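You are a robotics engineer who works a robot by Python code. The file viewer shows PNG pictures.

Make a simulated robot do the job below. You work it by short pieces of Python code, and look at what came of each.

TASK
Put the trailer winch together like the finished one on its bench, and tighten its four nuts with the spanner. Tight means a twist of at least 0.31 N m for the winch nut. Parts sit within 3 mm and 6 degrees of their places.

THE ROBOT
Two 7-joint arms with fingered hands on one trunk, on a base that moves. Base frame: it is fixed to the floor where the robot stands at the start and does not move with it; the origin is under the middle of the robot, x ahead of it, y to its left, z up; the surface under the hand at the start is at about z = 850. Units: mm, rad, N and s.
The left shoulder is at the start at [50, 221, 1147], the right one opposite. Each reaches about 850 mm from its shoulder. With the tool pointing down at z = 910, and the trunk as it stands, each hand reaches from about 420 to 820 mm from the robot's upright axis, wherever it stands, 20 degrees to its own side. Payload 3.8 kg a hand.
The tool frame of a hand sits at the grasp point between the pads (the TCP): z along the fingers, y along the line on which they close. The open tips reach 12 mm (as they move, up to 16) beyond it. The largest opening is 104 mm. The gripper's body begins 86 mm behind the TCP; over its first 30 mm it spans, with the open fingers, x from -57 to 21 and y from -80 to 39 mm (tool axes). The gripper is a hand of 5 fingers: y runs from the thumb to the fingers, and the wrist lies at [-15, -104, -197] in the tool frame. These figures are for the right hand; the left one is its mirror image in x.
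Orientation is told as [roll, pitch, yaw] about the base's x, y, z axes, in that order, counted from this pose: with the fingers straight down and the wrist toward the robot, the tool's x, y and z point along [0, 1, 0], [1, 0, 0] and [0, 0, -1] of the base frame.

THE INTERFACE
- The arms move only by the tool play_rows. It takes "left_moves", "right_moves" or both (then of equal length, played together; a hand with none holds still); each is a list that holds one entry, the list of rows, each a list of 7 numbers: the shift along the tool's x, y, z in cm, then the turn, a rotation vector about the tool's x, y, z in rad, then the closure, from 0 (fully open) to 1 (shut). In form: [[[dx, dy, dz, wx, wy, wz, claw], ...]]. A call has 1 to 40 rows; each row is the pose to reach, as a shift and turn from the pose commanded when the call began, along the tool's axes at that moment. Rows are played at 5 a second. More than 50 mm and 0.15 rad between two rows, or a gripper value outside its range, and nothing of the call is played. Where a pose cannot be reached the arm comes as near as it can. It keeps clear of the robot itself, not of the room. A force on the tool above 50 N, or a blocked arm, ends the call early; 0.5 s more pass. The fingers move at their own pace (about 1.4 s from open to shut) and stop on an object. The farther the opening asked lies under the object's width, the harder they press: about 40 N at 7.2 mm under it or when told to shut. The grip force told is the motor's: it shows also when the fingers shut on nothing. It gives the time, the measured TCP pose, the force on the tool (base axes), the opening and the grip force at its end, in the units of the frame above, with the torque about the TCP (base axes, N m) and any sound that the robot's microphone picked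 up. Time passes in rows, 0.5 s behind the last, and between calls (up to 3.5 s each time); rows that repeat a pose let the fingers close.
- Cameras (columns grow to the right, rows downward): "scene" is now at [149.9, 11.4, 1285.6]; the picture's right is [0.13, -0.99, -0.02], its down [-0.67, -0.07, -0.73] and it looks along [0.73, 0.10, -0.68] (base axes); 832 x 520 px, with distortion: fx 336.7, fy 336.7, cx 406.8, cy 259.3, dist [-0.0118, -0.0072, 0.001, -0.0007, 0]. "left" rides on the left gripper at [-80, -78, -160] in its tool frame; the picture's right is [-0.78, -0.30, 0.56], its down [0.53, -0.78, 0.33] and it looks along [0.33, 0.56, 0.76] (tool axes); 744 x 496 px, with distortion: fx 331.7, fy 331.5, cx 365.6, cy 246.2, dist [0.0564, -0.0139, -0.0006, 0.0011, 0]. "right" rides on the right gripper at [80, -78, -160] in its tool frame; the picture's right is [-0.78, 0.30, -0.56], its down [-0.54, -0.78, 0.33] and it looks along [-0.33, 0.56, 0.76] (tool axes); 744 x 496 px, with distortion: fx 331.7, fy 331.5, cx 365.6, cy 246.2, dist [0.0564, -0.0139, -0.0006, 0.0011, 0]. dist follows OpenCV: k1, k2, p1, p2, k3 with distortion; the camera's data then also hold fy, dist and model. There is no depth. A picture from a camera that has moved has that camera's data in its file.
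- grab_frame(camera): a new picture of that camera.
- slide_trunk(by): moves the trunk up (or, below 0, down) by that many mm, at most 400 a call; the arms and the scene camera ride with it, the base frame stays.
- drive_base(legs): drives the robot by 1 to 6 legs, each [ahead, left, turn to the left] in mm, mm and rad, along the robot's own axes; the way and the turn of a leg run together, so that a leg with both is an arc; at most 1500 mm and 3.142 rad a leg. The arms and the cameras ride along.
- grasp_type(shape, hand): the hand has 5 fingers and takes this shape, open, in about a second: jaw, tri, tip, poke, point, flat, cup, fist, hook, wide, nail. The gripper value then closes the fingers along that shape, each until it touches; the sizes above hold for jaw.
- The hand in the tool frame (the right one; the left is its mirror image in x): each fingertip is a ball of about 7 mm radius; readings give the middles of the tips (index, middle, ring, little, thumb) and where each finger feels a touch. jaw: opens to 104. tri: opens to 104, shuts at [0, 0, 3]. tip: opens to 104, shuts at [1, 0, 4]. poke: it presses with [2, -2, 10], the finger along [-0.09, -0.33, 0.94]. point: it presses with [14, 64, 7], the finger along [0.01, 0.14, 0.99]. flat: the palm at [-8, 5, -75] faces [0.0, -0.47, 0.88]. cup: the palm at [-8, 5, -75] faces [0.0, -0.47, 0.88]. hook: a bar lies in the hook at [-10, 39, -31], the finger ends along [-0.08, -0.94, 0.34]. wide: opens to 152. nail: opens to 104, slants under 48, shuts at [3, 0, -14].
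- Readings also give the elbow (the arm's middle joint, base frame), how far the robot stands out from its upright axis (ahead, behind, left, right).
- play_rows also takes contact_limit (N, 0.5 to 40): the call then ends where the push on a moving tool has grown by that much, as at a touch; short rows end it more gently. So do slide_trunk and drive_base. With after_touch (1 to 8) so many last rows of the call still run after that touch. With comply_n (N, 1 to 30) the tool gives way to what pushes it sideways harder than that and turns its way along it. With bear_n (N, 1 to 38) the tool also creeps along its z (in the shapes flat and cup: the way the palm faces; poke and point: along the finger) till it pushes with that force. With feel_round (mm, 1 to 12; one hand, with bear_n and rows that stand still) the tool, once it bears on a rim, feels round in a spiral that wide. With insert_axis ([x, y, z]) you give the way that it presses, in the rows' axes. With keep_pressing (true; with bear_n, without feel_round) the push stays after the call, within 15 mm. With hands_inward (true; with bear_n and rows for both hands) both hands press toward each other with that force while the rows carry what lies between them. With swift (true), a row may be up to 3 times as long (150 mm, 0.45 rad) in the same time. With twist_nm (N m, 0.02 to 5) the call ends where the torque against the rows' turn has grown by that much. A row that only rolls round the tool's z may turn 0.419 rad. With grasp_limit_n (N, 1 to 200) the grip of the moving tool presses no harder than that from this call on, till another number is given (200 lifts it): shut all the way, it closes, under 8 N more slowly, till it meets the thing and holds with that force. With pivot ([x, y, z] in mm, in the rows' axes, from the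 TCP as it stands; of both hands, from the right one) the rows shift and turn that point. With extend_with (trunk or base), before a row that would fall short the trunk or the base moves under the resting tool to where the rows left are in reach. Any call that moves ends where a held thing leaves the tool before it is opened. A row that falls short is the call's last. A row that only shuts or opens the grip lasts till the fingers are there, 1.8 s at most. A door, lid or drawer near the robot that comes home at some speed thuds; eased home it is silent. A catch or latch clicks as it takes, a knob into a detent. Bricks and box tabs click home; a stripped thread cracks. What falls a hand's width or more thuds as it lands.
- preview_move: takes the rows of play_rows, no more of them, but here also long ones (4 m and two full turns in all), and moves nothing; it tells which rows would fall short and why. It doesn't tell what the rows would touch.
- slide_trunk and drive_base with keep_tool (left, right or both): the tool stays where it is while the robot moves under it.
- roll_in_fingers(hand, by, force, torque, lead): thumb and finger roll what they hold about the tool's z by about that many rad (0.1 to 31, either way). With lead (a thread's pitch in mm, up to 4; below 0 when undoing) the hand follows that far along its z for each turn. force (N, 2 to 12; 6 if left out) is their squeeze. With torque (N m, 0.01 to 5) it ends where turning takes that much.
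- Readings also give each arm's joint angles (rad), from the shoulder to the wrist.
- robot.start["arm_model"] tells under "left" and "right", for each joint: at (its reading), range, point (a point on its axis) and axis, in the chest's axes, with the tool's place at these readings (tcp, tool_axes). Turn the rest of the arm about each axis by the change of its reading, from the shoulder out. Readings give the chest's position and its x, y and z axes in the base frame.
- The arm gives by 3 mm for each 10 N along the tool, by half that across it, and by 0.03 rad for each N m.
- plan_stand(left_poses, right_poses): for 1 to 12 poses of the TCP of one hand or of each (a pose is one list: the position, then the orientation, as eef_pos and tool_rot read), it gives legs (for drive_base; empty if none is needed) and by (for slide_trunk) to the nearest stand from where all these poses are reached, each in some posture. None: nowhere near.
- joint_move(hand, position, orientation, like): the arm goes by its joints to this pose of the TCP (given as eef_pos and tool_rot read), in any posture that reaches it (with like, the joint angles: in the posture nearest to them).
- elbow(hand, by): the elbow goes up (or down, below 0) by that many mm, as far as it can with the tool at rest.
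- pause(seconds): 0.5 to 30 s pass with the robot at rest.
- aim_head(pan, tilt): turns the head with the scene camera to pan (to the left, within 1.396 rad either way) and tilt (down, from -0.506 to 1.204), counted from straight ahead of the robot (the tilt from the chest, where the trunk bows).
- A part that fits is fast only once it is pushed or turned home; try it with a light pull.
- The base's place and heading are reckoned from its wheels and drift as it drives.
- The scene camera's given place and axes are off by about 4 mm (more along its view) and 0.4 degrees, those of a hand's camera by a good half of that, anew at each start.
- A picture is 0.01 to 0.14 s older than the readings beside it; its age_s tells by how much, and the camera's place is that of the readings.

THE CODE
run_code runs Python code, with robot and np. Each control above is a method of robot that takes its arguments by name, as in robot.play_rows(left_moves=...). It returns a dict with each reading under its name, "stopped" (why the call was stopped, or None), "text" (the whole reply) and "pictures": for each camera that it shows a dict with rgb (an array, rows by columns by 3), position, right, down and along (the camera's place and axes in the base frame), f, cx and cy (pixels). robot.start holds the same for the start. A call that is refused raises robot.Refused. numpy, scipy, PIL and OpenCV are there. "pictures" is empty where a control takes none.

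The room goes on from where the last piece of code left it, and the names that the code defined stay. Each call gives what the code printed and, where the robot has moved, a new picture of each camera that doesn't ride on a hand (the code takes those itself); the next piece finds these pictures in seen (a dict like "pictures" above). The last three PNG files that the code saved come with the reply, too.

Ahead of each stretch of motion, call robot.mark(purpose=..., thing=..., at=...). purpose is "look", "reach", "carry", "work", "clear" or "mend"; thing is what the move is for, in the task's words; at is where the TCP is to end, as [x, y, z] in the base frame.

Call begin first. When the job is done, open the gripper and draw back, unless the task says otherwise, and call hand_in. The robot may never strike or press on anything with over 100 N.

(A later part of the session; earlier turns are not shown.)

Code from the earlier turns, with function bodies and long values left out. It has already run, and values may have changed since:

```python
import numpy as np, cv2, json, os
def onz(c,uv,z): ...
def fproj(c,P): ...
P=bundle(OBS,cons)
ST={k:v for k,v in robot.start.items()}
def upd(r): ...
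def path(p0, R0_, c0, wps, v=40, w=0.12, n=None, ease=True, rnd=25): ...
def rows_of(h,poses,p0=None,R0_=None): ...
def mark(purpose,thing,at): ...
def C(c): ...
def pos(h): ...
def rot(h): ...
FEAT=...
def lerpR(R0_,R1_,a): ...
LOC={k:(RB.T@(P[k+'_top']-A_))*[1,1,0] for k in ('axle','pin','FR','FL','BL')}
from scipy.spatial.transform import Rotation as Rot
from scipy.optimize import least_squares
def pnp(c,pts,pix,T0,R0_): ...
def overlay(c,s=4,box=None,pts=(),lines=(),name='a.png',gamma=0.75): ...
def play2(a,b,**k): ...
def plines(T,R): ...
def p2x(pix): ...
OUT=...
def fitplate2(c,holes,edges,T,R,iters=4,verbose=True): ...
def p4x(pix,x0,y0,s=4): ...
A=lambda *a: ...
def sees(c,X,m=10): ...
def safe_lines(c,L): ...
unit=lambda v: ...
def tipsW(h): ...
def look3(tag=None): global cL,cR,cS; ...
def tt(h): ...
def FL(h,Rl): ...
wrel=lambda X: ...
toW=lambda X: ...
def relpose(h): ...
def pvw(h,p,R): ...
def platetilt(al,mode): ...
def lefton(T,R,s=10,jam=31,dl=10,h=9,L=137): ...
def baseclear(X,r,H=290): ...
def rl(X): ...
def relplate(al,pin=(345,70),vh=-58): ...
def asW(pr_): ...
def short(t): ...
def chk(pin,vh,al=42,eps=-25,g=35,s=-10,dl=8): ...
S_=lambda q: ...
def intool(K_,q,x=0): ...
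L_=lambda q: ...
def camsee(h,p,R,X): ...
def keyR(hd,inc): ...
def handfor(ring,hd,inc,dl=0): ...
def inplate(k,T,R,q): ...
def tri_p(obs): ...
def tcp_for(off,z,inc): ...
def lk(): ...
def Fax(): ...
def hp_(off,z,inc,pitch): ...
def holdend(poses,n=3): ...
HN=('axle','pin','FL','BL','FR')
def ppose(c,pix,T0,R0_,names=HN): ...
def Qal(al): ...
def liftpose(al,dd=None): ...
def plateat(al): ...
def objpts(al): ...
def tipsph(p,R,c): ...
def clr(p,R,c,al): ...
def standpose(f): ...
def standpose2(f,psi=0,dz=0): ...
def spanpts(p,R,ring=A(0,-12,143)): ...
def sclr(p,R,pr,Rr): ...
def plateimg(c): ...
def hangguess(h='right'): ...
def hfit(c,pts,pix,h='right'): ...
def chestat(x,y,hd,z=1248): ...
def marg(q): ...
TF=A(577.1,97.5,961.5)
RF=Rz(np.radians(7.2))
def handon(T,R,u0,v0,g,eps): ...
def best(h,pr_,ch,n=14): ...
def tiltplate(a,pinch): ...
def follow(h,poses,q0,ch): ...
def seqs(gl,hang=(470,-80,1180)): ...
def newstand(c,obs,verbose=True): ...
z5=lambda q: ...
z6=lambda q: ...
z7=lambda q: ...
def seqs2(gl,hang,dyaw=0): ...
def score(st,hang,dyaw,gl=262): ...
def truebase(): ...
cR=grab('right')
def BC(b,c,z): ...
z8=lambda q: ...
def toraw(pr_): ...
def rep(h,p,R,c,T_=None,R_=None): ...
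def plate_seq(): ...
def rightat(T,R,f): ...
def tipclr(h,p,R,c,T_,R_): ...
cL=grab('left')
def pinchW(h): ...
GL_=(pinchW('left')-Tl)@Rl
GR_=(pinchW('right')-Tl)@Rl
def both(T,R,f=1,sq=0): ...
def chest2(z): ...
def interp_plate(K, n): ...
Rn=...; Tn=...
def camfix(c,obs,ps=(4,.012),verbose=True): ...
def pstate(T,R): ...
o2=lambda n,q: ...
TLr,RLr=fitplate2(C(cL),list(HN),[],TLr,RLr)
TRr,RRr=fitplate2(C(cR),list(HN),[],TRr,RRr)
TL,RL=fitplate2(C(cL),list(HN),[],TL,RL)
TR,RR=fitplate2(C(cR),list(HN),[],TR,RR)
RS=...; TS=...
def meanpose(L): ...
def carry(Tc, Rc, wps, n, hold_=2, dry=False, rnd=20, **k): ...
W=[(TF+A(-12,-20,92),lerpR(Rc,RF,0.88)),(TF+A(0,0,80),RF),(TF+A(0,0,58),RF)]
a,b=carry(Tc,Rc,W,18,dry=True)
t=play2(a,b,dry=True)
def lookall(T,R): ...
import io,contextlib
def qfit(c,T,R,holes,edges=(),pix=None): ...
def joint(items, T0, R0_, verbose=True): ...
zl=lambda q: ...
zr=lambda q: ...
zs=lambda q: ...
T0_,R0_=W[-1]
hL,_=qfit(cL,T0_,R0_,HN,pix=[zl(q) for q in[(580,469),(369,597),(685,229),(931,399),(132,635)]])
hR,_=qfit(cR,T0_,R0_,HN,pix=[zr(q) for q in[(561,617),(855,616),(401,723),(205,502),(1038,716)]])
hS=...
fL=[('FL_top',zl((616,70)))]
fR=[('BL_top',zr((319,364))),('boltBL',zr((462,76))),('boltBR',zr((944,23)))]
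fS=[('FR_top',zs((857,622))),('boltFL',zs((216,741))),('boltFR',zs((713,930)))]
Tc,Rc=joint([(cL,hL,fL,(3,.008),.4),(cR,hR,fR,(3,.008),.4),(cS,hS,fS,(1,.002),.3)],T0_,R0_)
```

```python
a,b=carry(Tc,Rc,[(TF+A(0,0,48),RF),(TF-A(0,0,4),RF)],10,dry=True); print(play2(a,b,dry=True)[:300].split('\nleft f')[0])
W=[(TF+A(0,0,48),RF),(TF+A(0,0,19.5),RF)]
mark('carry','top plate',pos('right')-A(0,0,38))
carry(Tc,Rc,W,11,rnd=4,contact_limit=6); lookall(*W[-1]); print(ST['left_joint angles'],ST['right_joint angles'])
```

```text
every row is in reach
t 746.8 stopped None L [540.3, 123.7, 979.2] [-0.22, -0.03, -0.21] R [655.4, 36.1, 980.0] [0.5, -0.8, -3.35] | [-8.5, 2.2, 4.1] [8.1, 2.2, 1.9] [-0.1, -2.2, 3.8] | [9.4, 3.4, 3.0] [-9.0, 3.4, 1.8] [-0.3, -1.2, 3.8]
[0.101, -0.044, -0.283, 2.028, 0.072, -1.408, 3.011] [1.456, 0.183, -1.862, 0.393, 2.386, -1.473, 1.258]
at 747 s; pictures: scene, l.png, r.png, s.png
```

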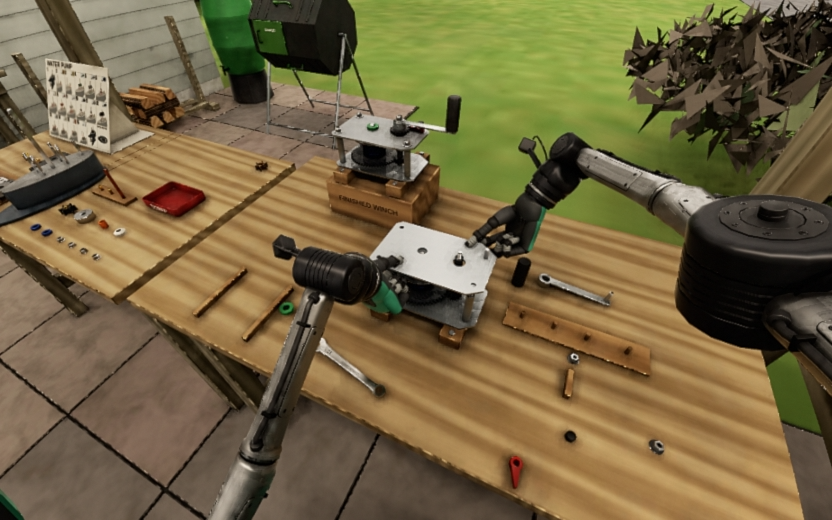

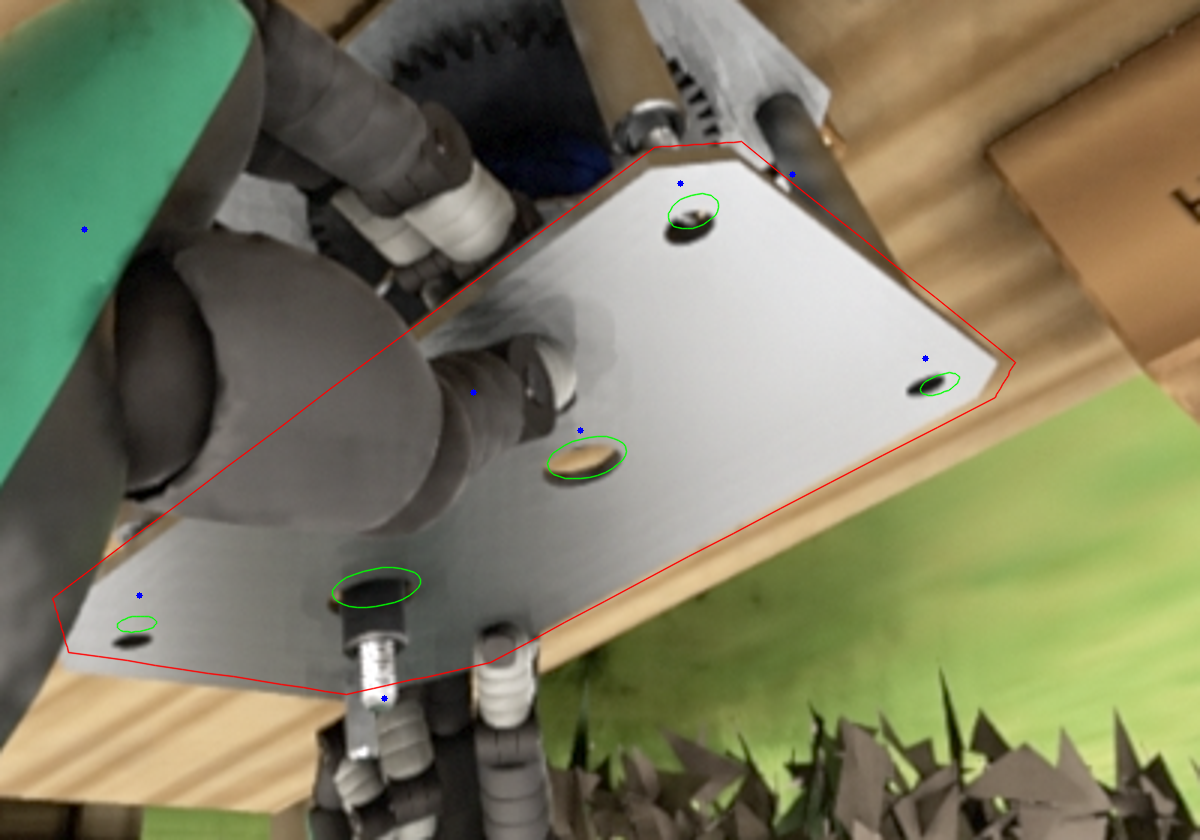

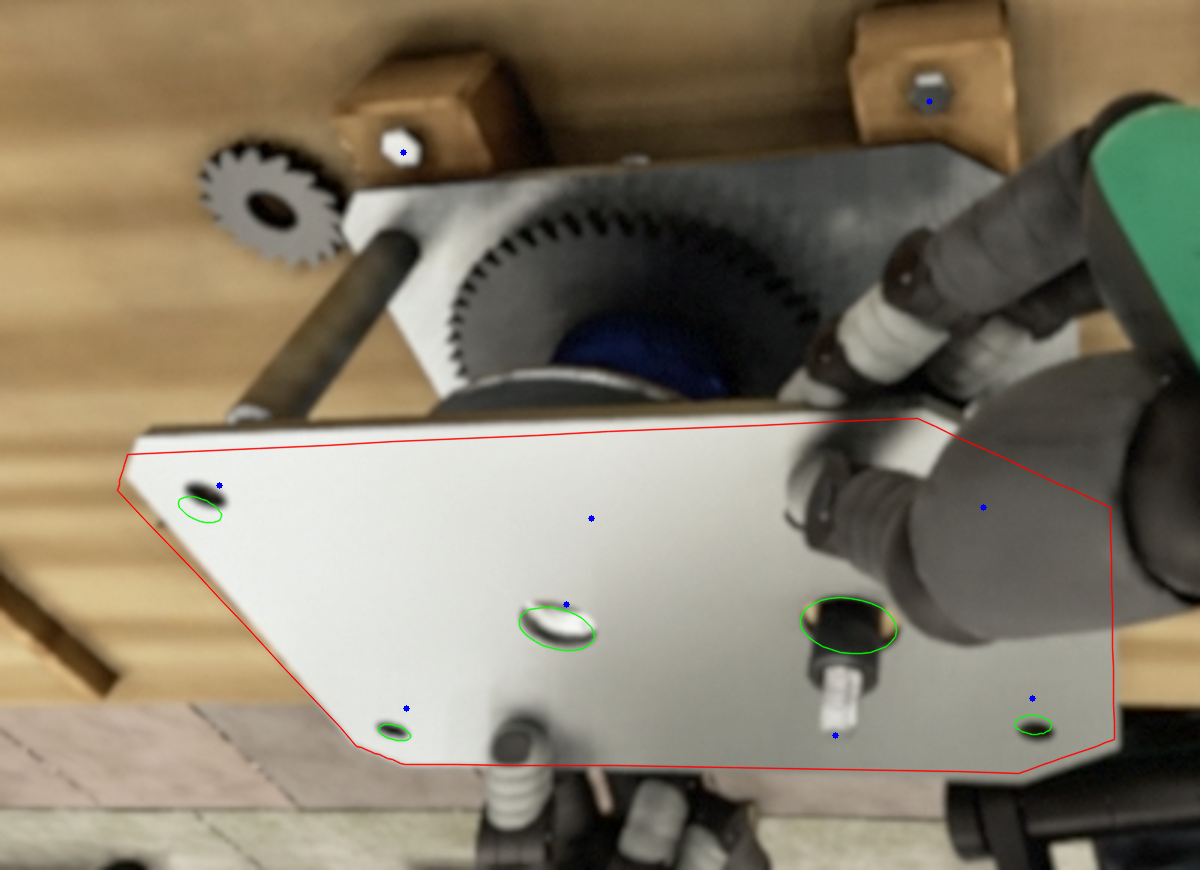

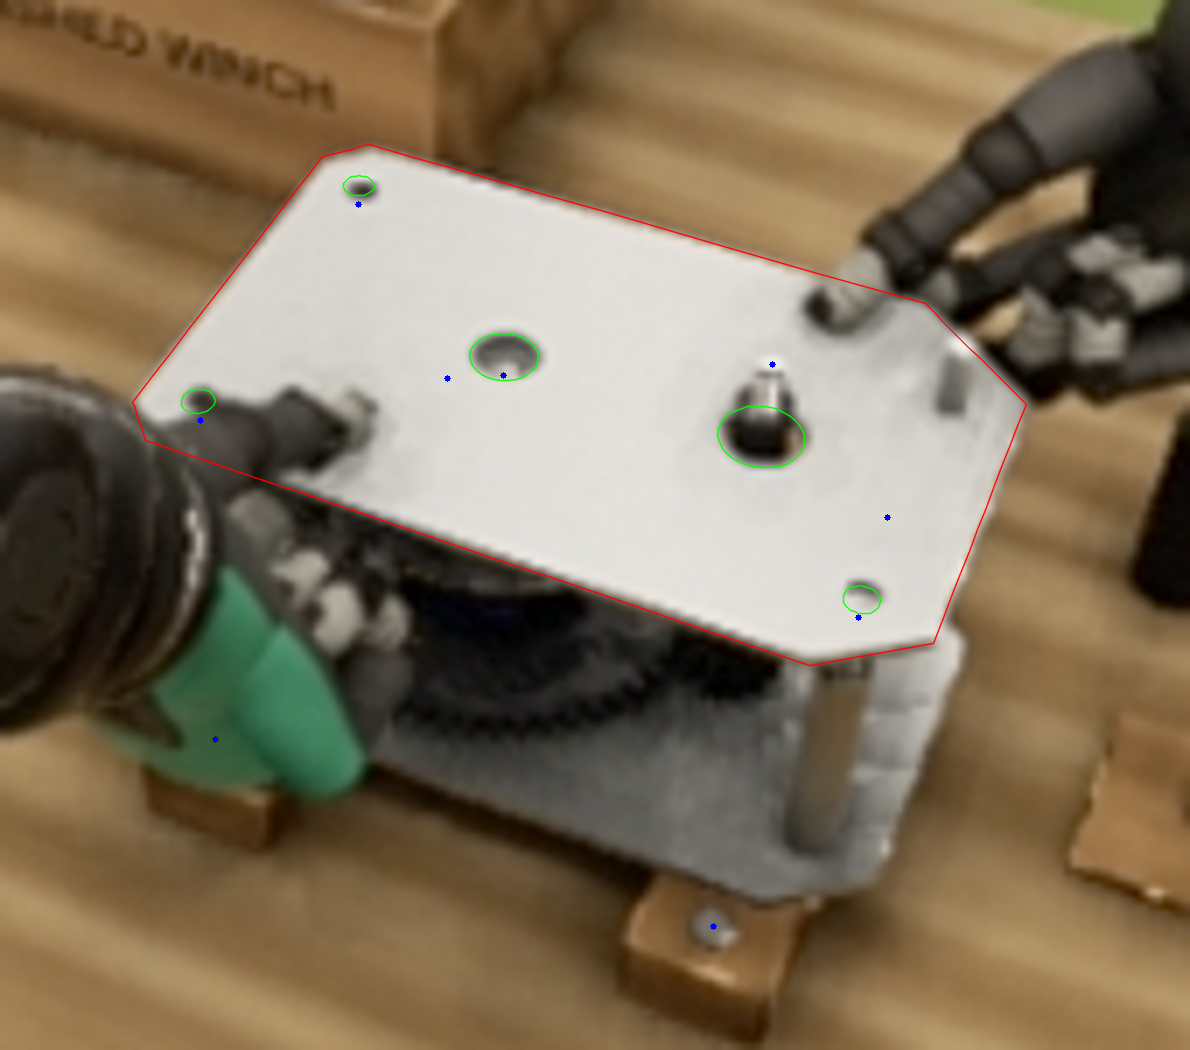

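```python
T0_,R0_=W[-1]
H4=('axle','FL','BL','FR')
hL,_=qfit(cL,T0_,R0_,H4,pix=[zl(q) for q in[(581,466),(690,227),(926,385),(132,640)]])
hR,_=qfit(cR,T0_,R0_,H4,pix=[zr(q) for q in[(557,622),(392,731),(204,494),(1036,730)]])
hS,_=qfit(cS,T0_,R0_,H4,[(0,0.05,0.6),(4,0.05,0.6),(6,.1,.9)],pix=[zs(q) for q in[(505,357),(199,402),(361,190),(863,595)]])
fL=[('pin_top',zl((380,703)))]; fR=[('pin_top',zr((838,725))),('boltBL',zr((401,147))),('boltBR',zr((930,94)))]; fS=[('boltFR',zs((713,928))),('pin_top',zs((772,363)))]
Tc,Rc=joint([(cL,hL,fL,(3,.008),.4),(cR,hR,fR,(3,.008),.4),(cS,hS,fS,(1,.002),.3)],T0_,R0_)
overlay(C(cR),12,(255,185,335,225),name='r.png',gamma=0.7)
overlay(C(cL),10,(380,220,470,300),pts=[(np.array([P['FL_top']]),(0,0,255))],name='l.png',gamma=0.7)
print(onz(C(cR),zr((635,160)),853),((onz(C(cR),zr((635,160)),853)-TF)@RF).round())
cNut=cR
```

```text
plate (array([ 0.2, -0.3, 19.9]), array([-0.87,  1.57, -0.35])) sd [0.31 0.23 0.24 0.25 0.44 0.28] maxres 1.4 chi 8.6 54
  FR [-0.45  0.1   5.95]  FL [0.7  0.12 3.63]  BL [ 0.66 -0.55  0.89]  post [ -0.21  -0.2  -27.76]
[627.2  104.38 853.  ] [  51.    1. -108.]
at 747 s; pictures: r.png, l.png
```

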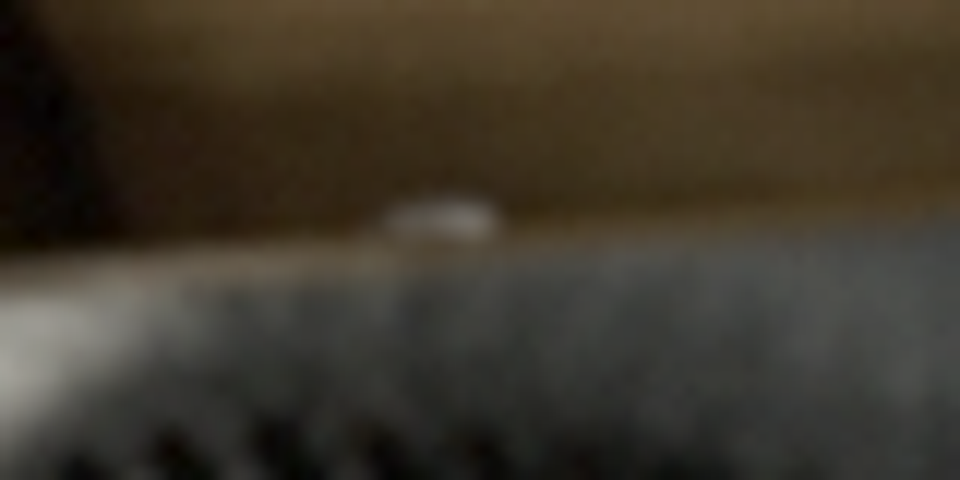

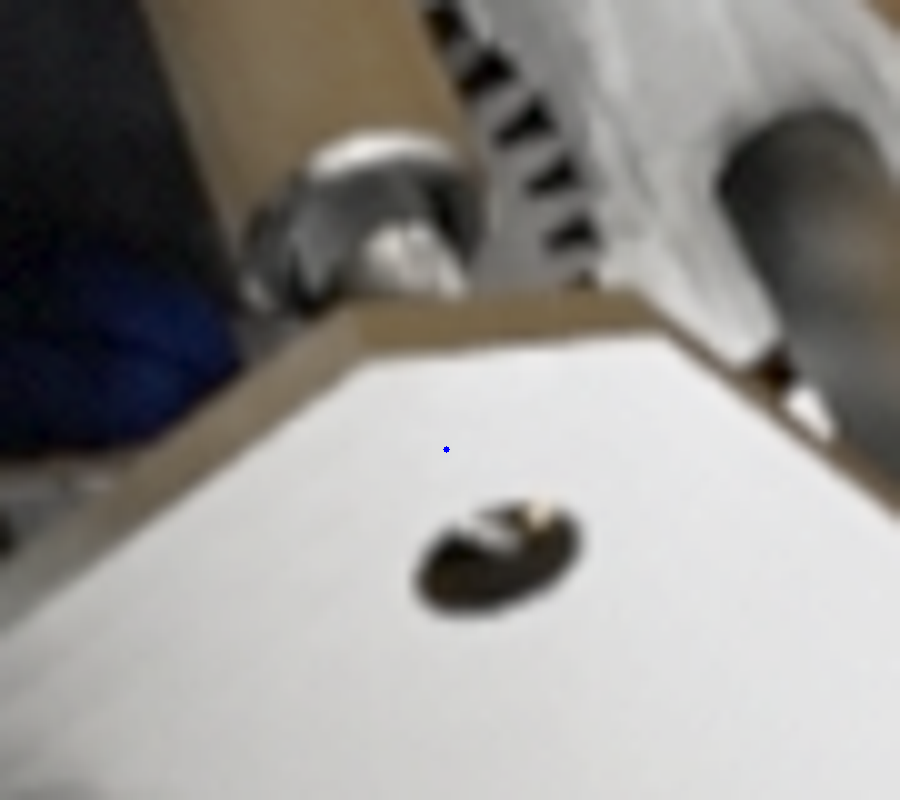

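```python
W=[(TF+A(0,0,17.5),RF),(TF+A(0,0,8),RF)]
mark('carry','top plate',pos('right')-A(0,0,20))
carry(Tc,Rc,W,9,rnd=1,contact_limit=6); lookall(*W[-1])
```

```text
t 749.2 stopped None L [539.4, 125.4, 964.8] [0.77, -0.76, 0.09] R [654.8, 36.7, 967.6] [-0.54, 0.32, -3.63] | [-10.3, 2.0, 2.8] [8.9, 1.5, 1.8] [-0.9, -1.6, 4.2] | [9.2, 2.4, 3.2] [-10.5, 3.9, 2.2] [0.6, -1.7, 3.8]
at 749 s; pictures: scene, l.png, r.png, s.png
```

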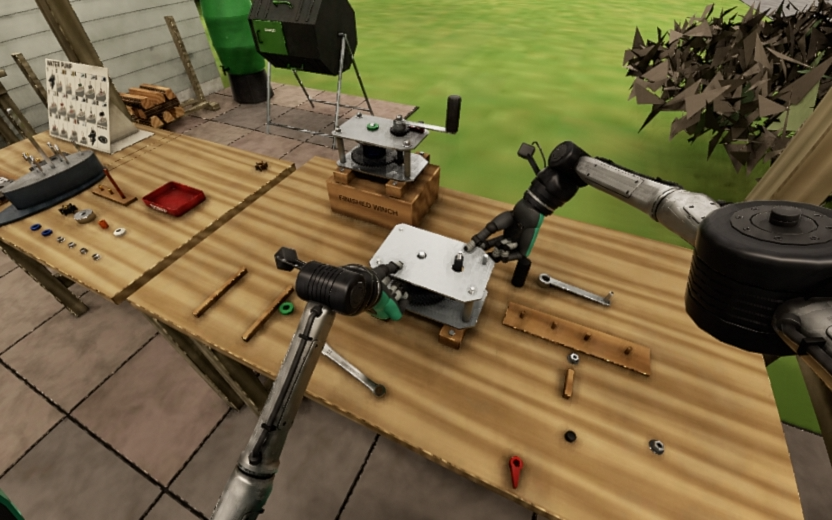

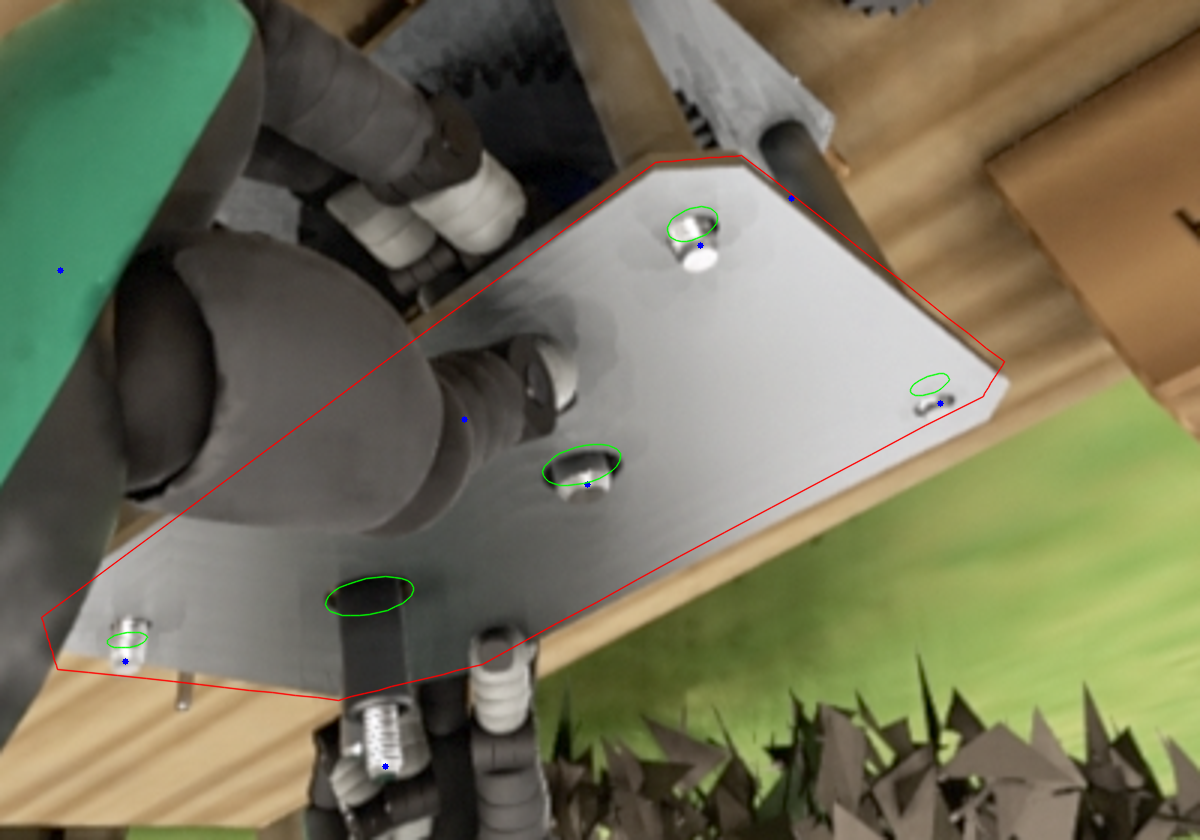

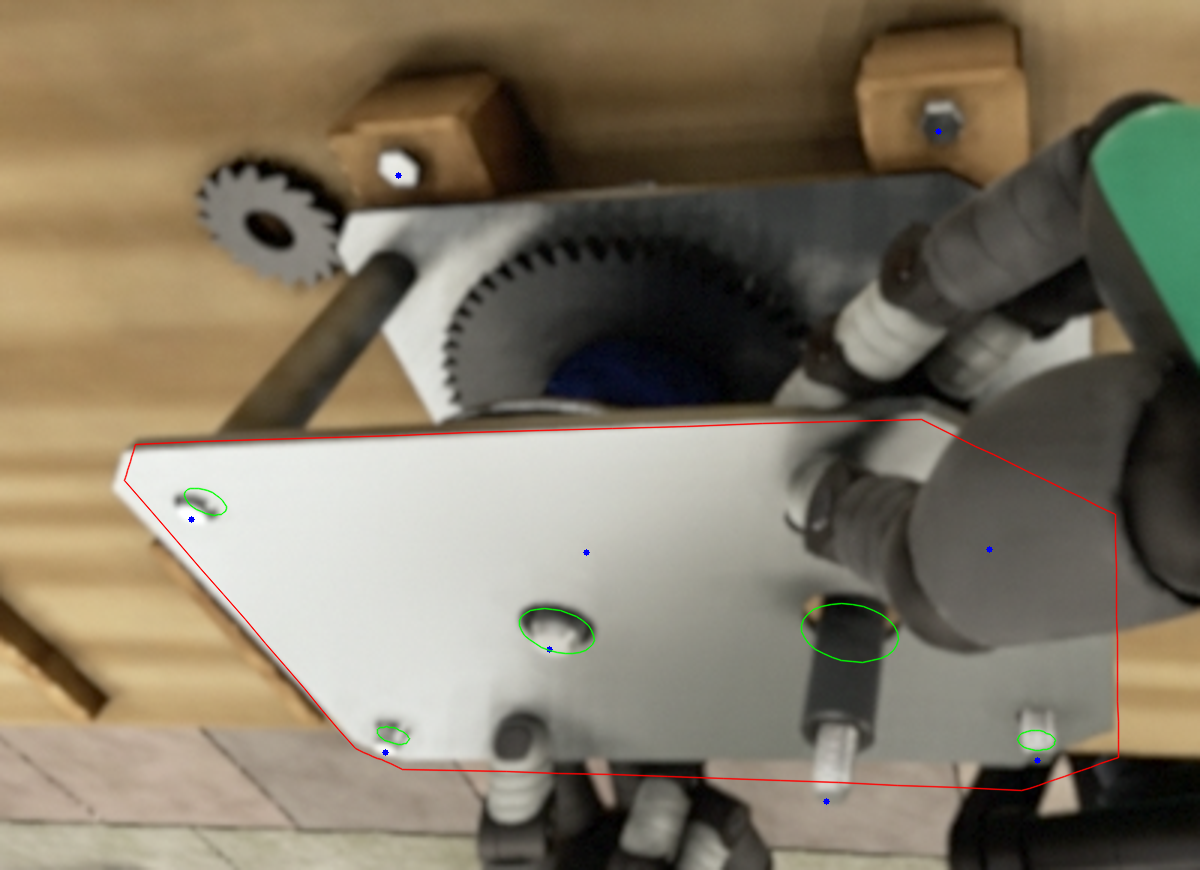

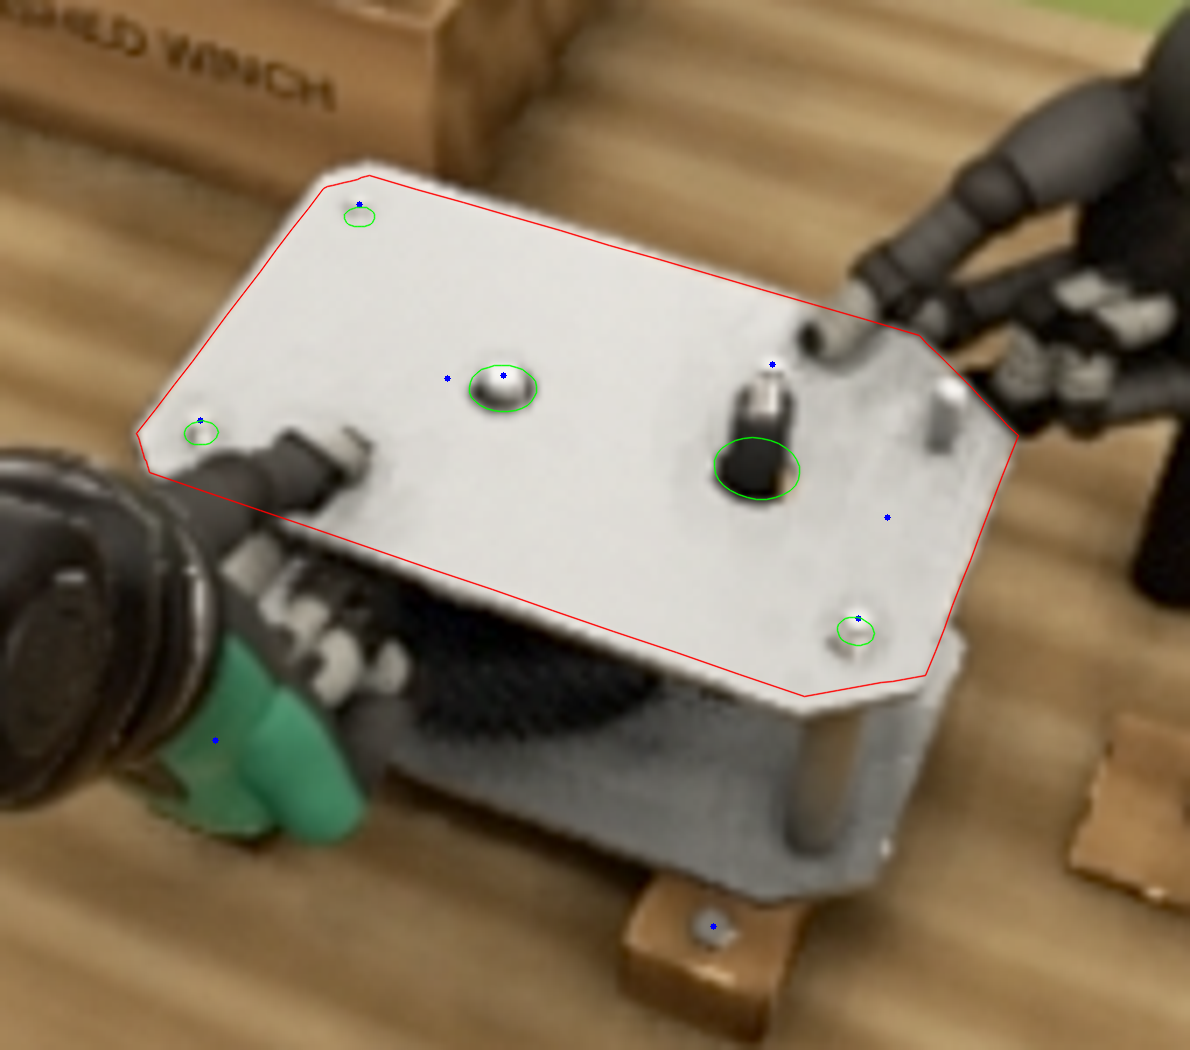

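```python
ln=RF@unit(GL_-GR_); Tc,Rc=TF+A(0,0,7),RF
sg=np.sign(np.cross(ln,RF@A(48,65,0))[2]); Rt=Rot.from_rotvec(-sg*ln*np.radians(3.0)).as_matrix()@RF; cm=A(0,-24,-2)
print((Rt@A(48,65,0))[2])
W=[(TF+A(0,0,5)+RF@cm-Rt@cm,Rt),(TF+A(0,0,-0.5)+RF@cm-Rt@cm,Rt)]
carry(Tc,Rc,W,8,rnd=1,contact_limit=7); lookall(TF,RF)
```

```text
-4.175100130345219
t 750.9 stopped None L [540.3, 124.7, 962.6] [-1.4, -1.7, 0.8] R [654.8, 36.4, 966.5] [4.0, 1.6, -3.2] | [-10.7, 2.1, 2.9] [9.1, 2.3, 2.3] [-0.8, -2.7, 3.2] | [8.9, 1.6, 3.7] [-10.3, 3.3, 1.9] [-0.1, -2.1, 4.0]
  ! right hand out of reach, approached as far as the arm can: row 6 (row 6: the arm is stretched; short by 4.0 mm and 0.0 rad)
at 751 s; pictures: scene, l.png, r.png, s.png
```

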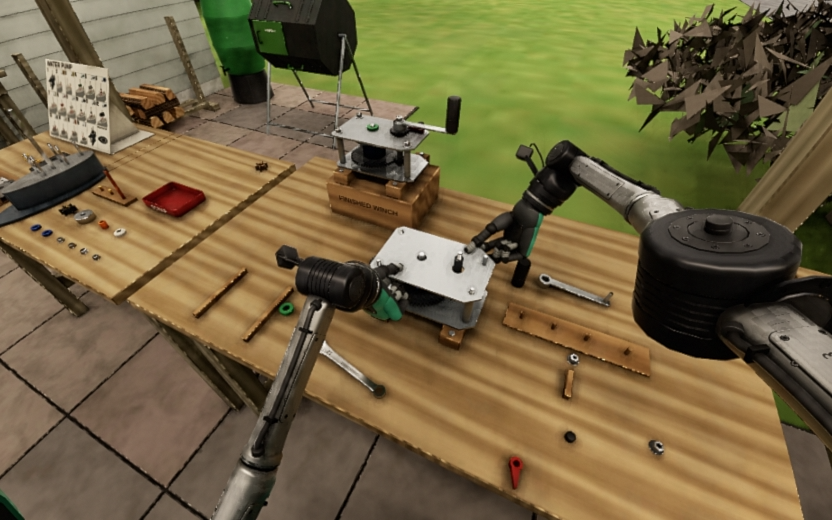

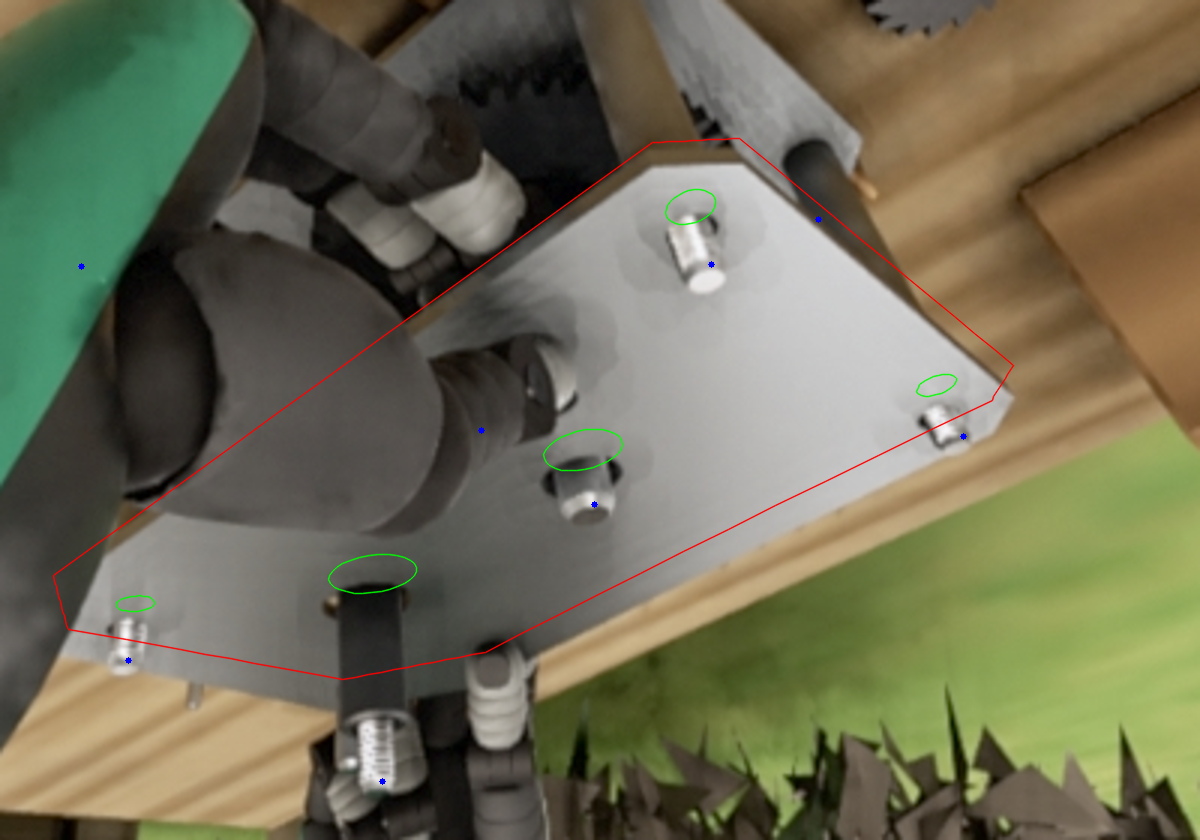

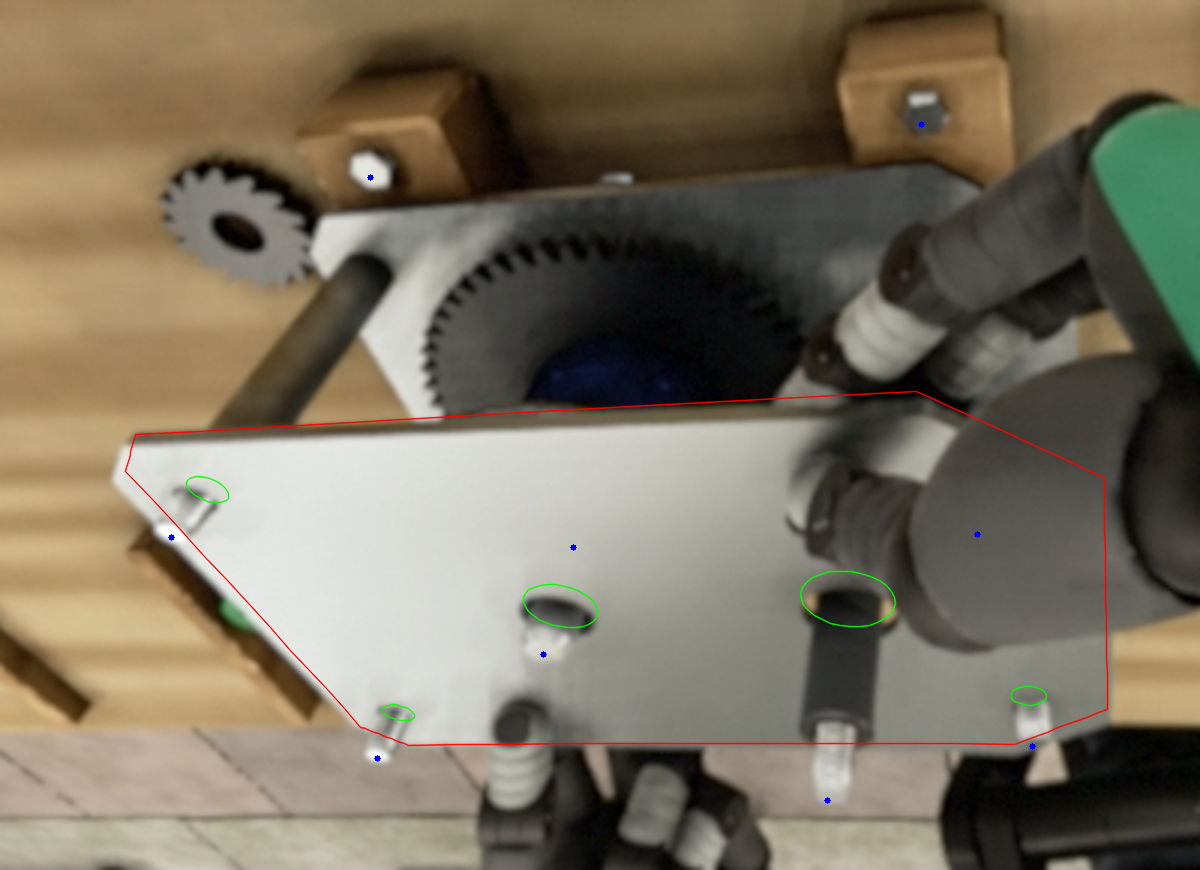

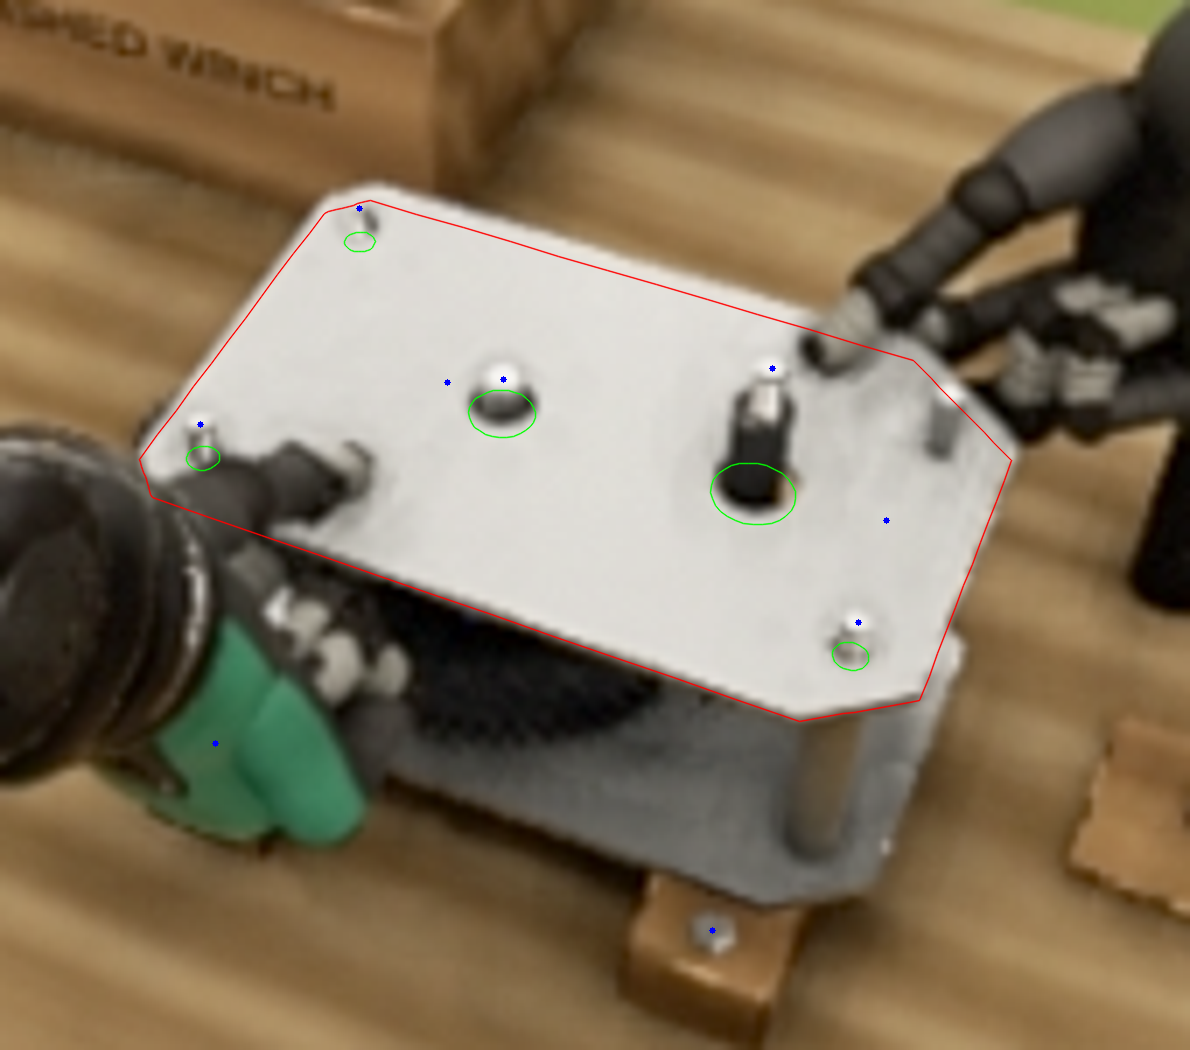

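```python
pl,Rl_=pos('left').copy(),rot('left').copy(); pr,Rr_=pos('right').copy(),rot('right').copy()
uW,vW=RF[:,0],RF[:,1]; dr=unit(0.1*uW-vW)
a=[(pl-uW*d+A(0,0,z),Rl_,c) for d,z,c in((0,0,1),(0,0,1),(0,0,0.92),(3,0,0.92),(9,0,0.9),(20,0,0.86),(34,0,0.8),(48,3,0.75),(58,12,0.7),(64,28,0.7))]
b=[(pr+dr*d+A(0,0,z),Rr_,c) for d,z,c in((0,0,0.92),(0,0,0.84),(0,0,0.76),(3,-1,0.72),(12,-2,0.72),(28,-2,0.72),(46,-2,0.72),(64,-1,0.72),(78,4,0.72),(88,16,0.72))]
t=play2(a,b,dry=True); print(t[:300].split('\nleft f')[0])
if t.startswith('every'):
    mark('clear','top plate',b[-1][0]); play2(a,b,contact_limit=12); lookall(TF,RF); overlay(C(cR),2,None,name='r.png')
```

```text
every row is in reach
left t 758.7 pos [475.8, 115.1, 989.8] rot [   4.6   76.7 -172.8] F [0.4, 0.8, 0.4] T [0.01, 0.01, -0.01] w 31.9 g 0.1 stopped None
   | left joints allow a turn about the tool's z of: [6.283, -0.175]
   | right joints allow a turn about the tool's z of: [0.175, -1.92]
right t 758.7 pos [675.1, -49.0, 984.2] rot [ -2.6  70.4 -42.3] F [0.2, 0.2, 0.2] T [0.01, -0.01, -0.02] w 28.0 g 0.0 stopped None
   | left joints allow a turn about the tool's z of: [6.283, -0.175]
   | right joints allow a turn about the tool's z of: [0.175, -1.92]
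at 759 s; pictures: scene, l.png, s.png, r.png
```

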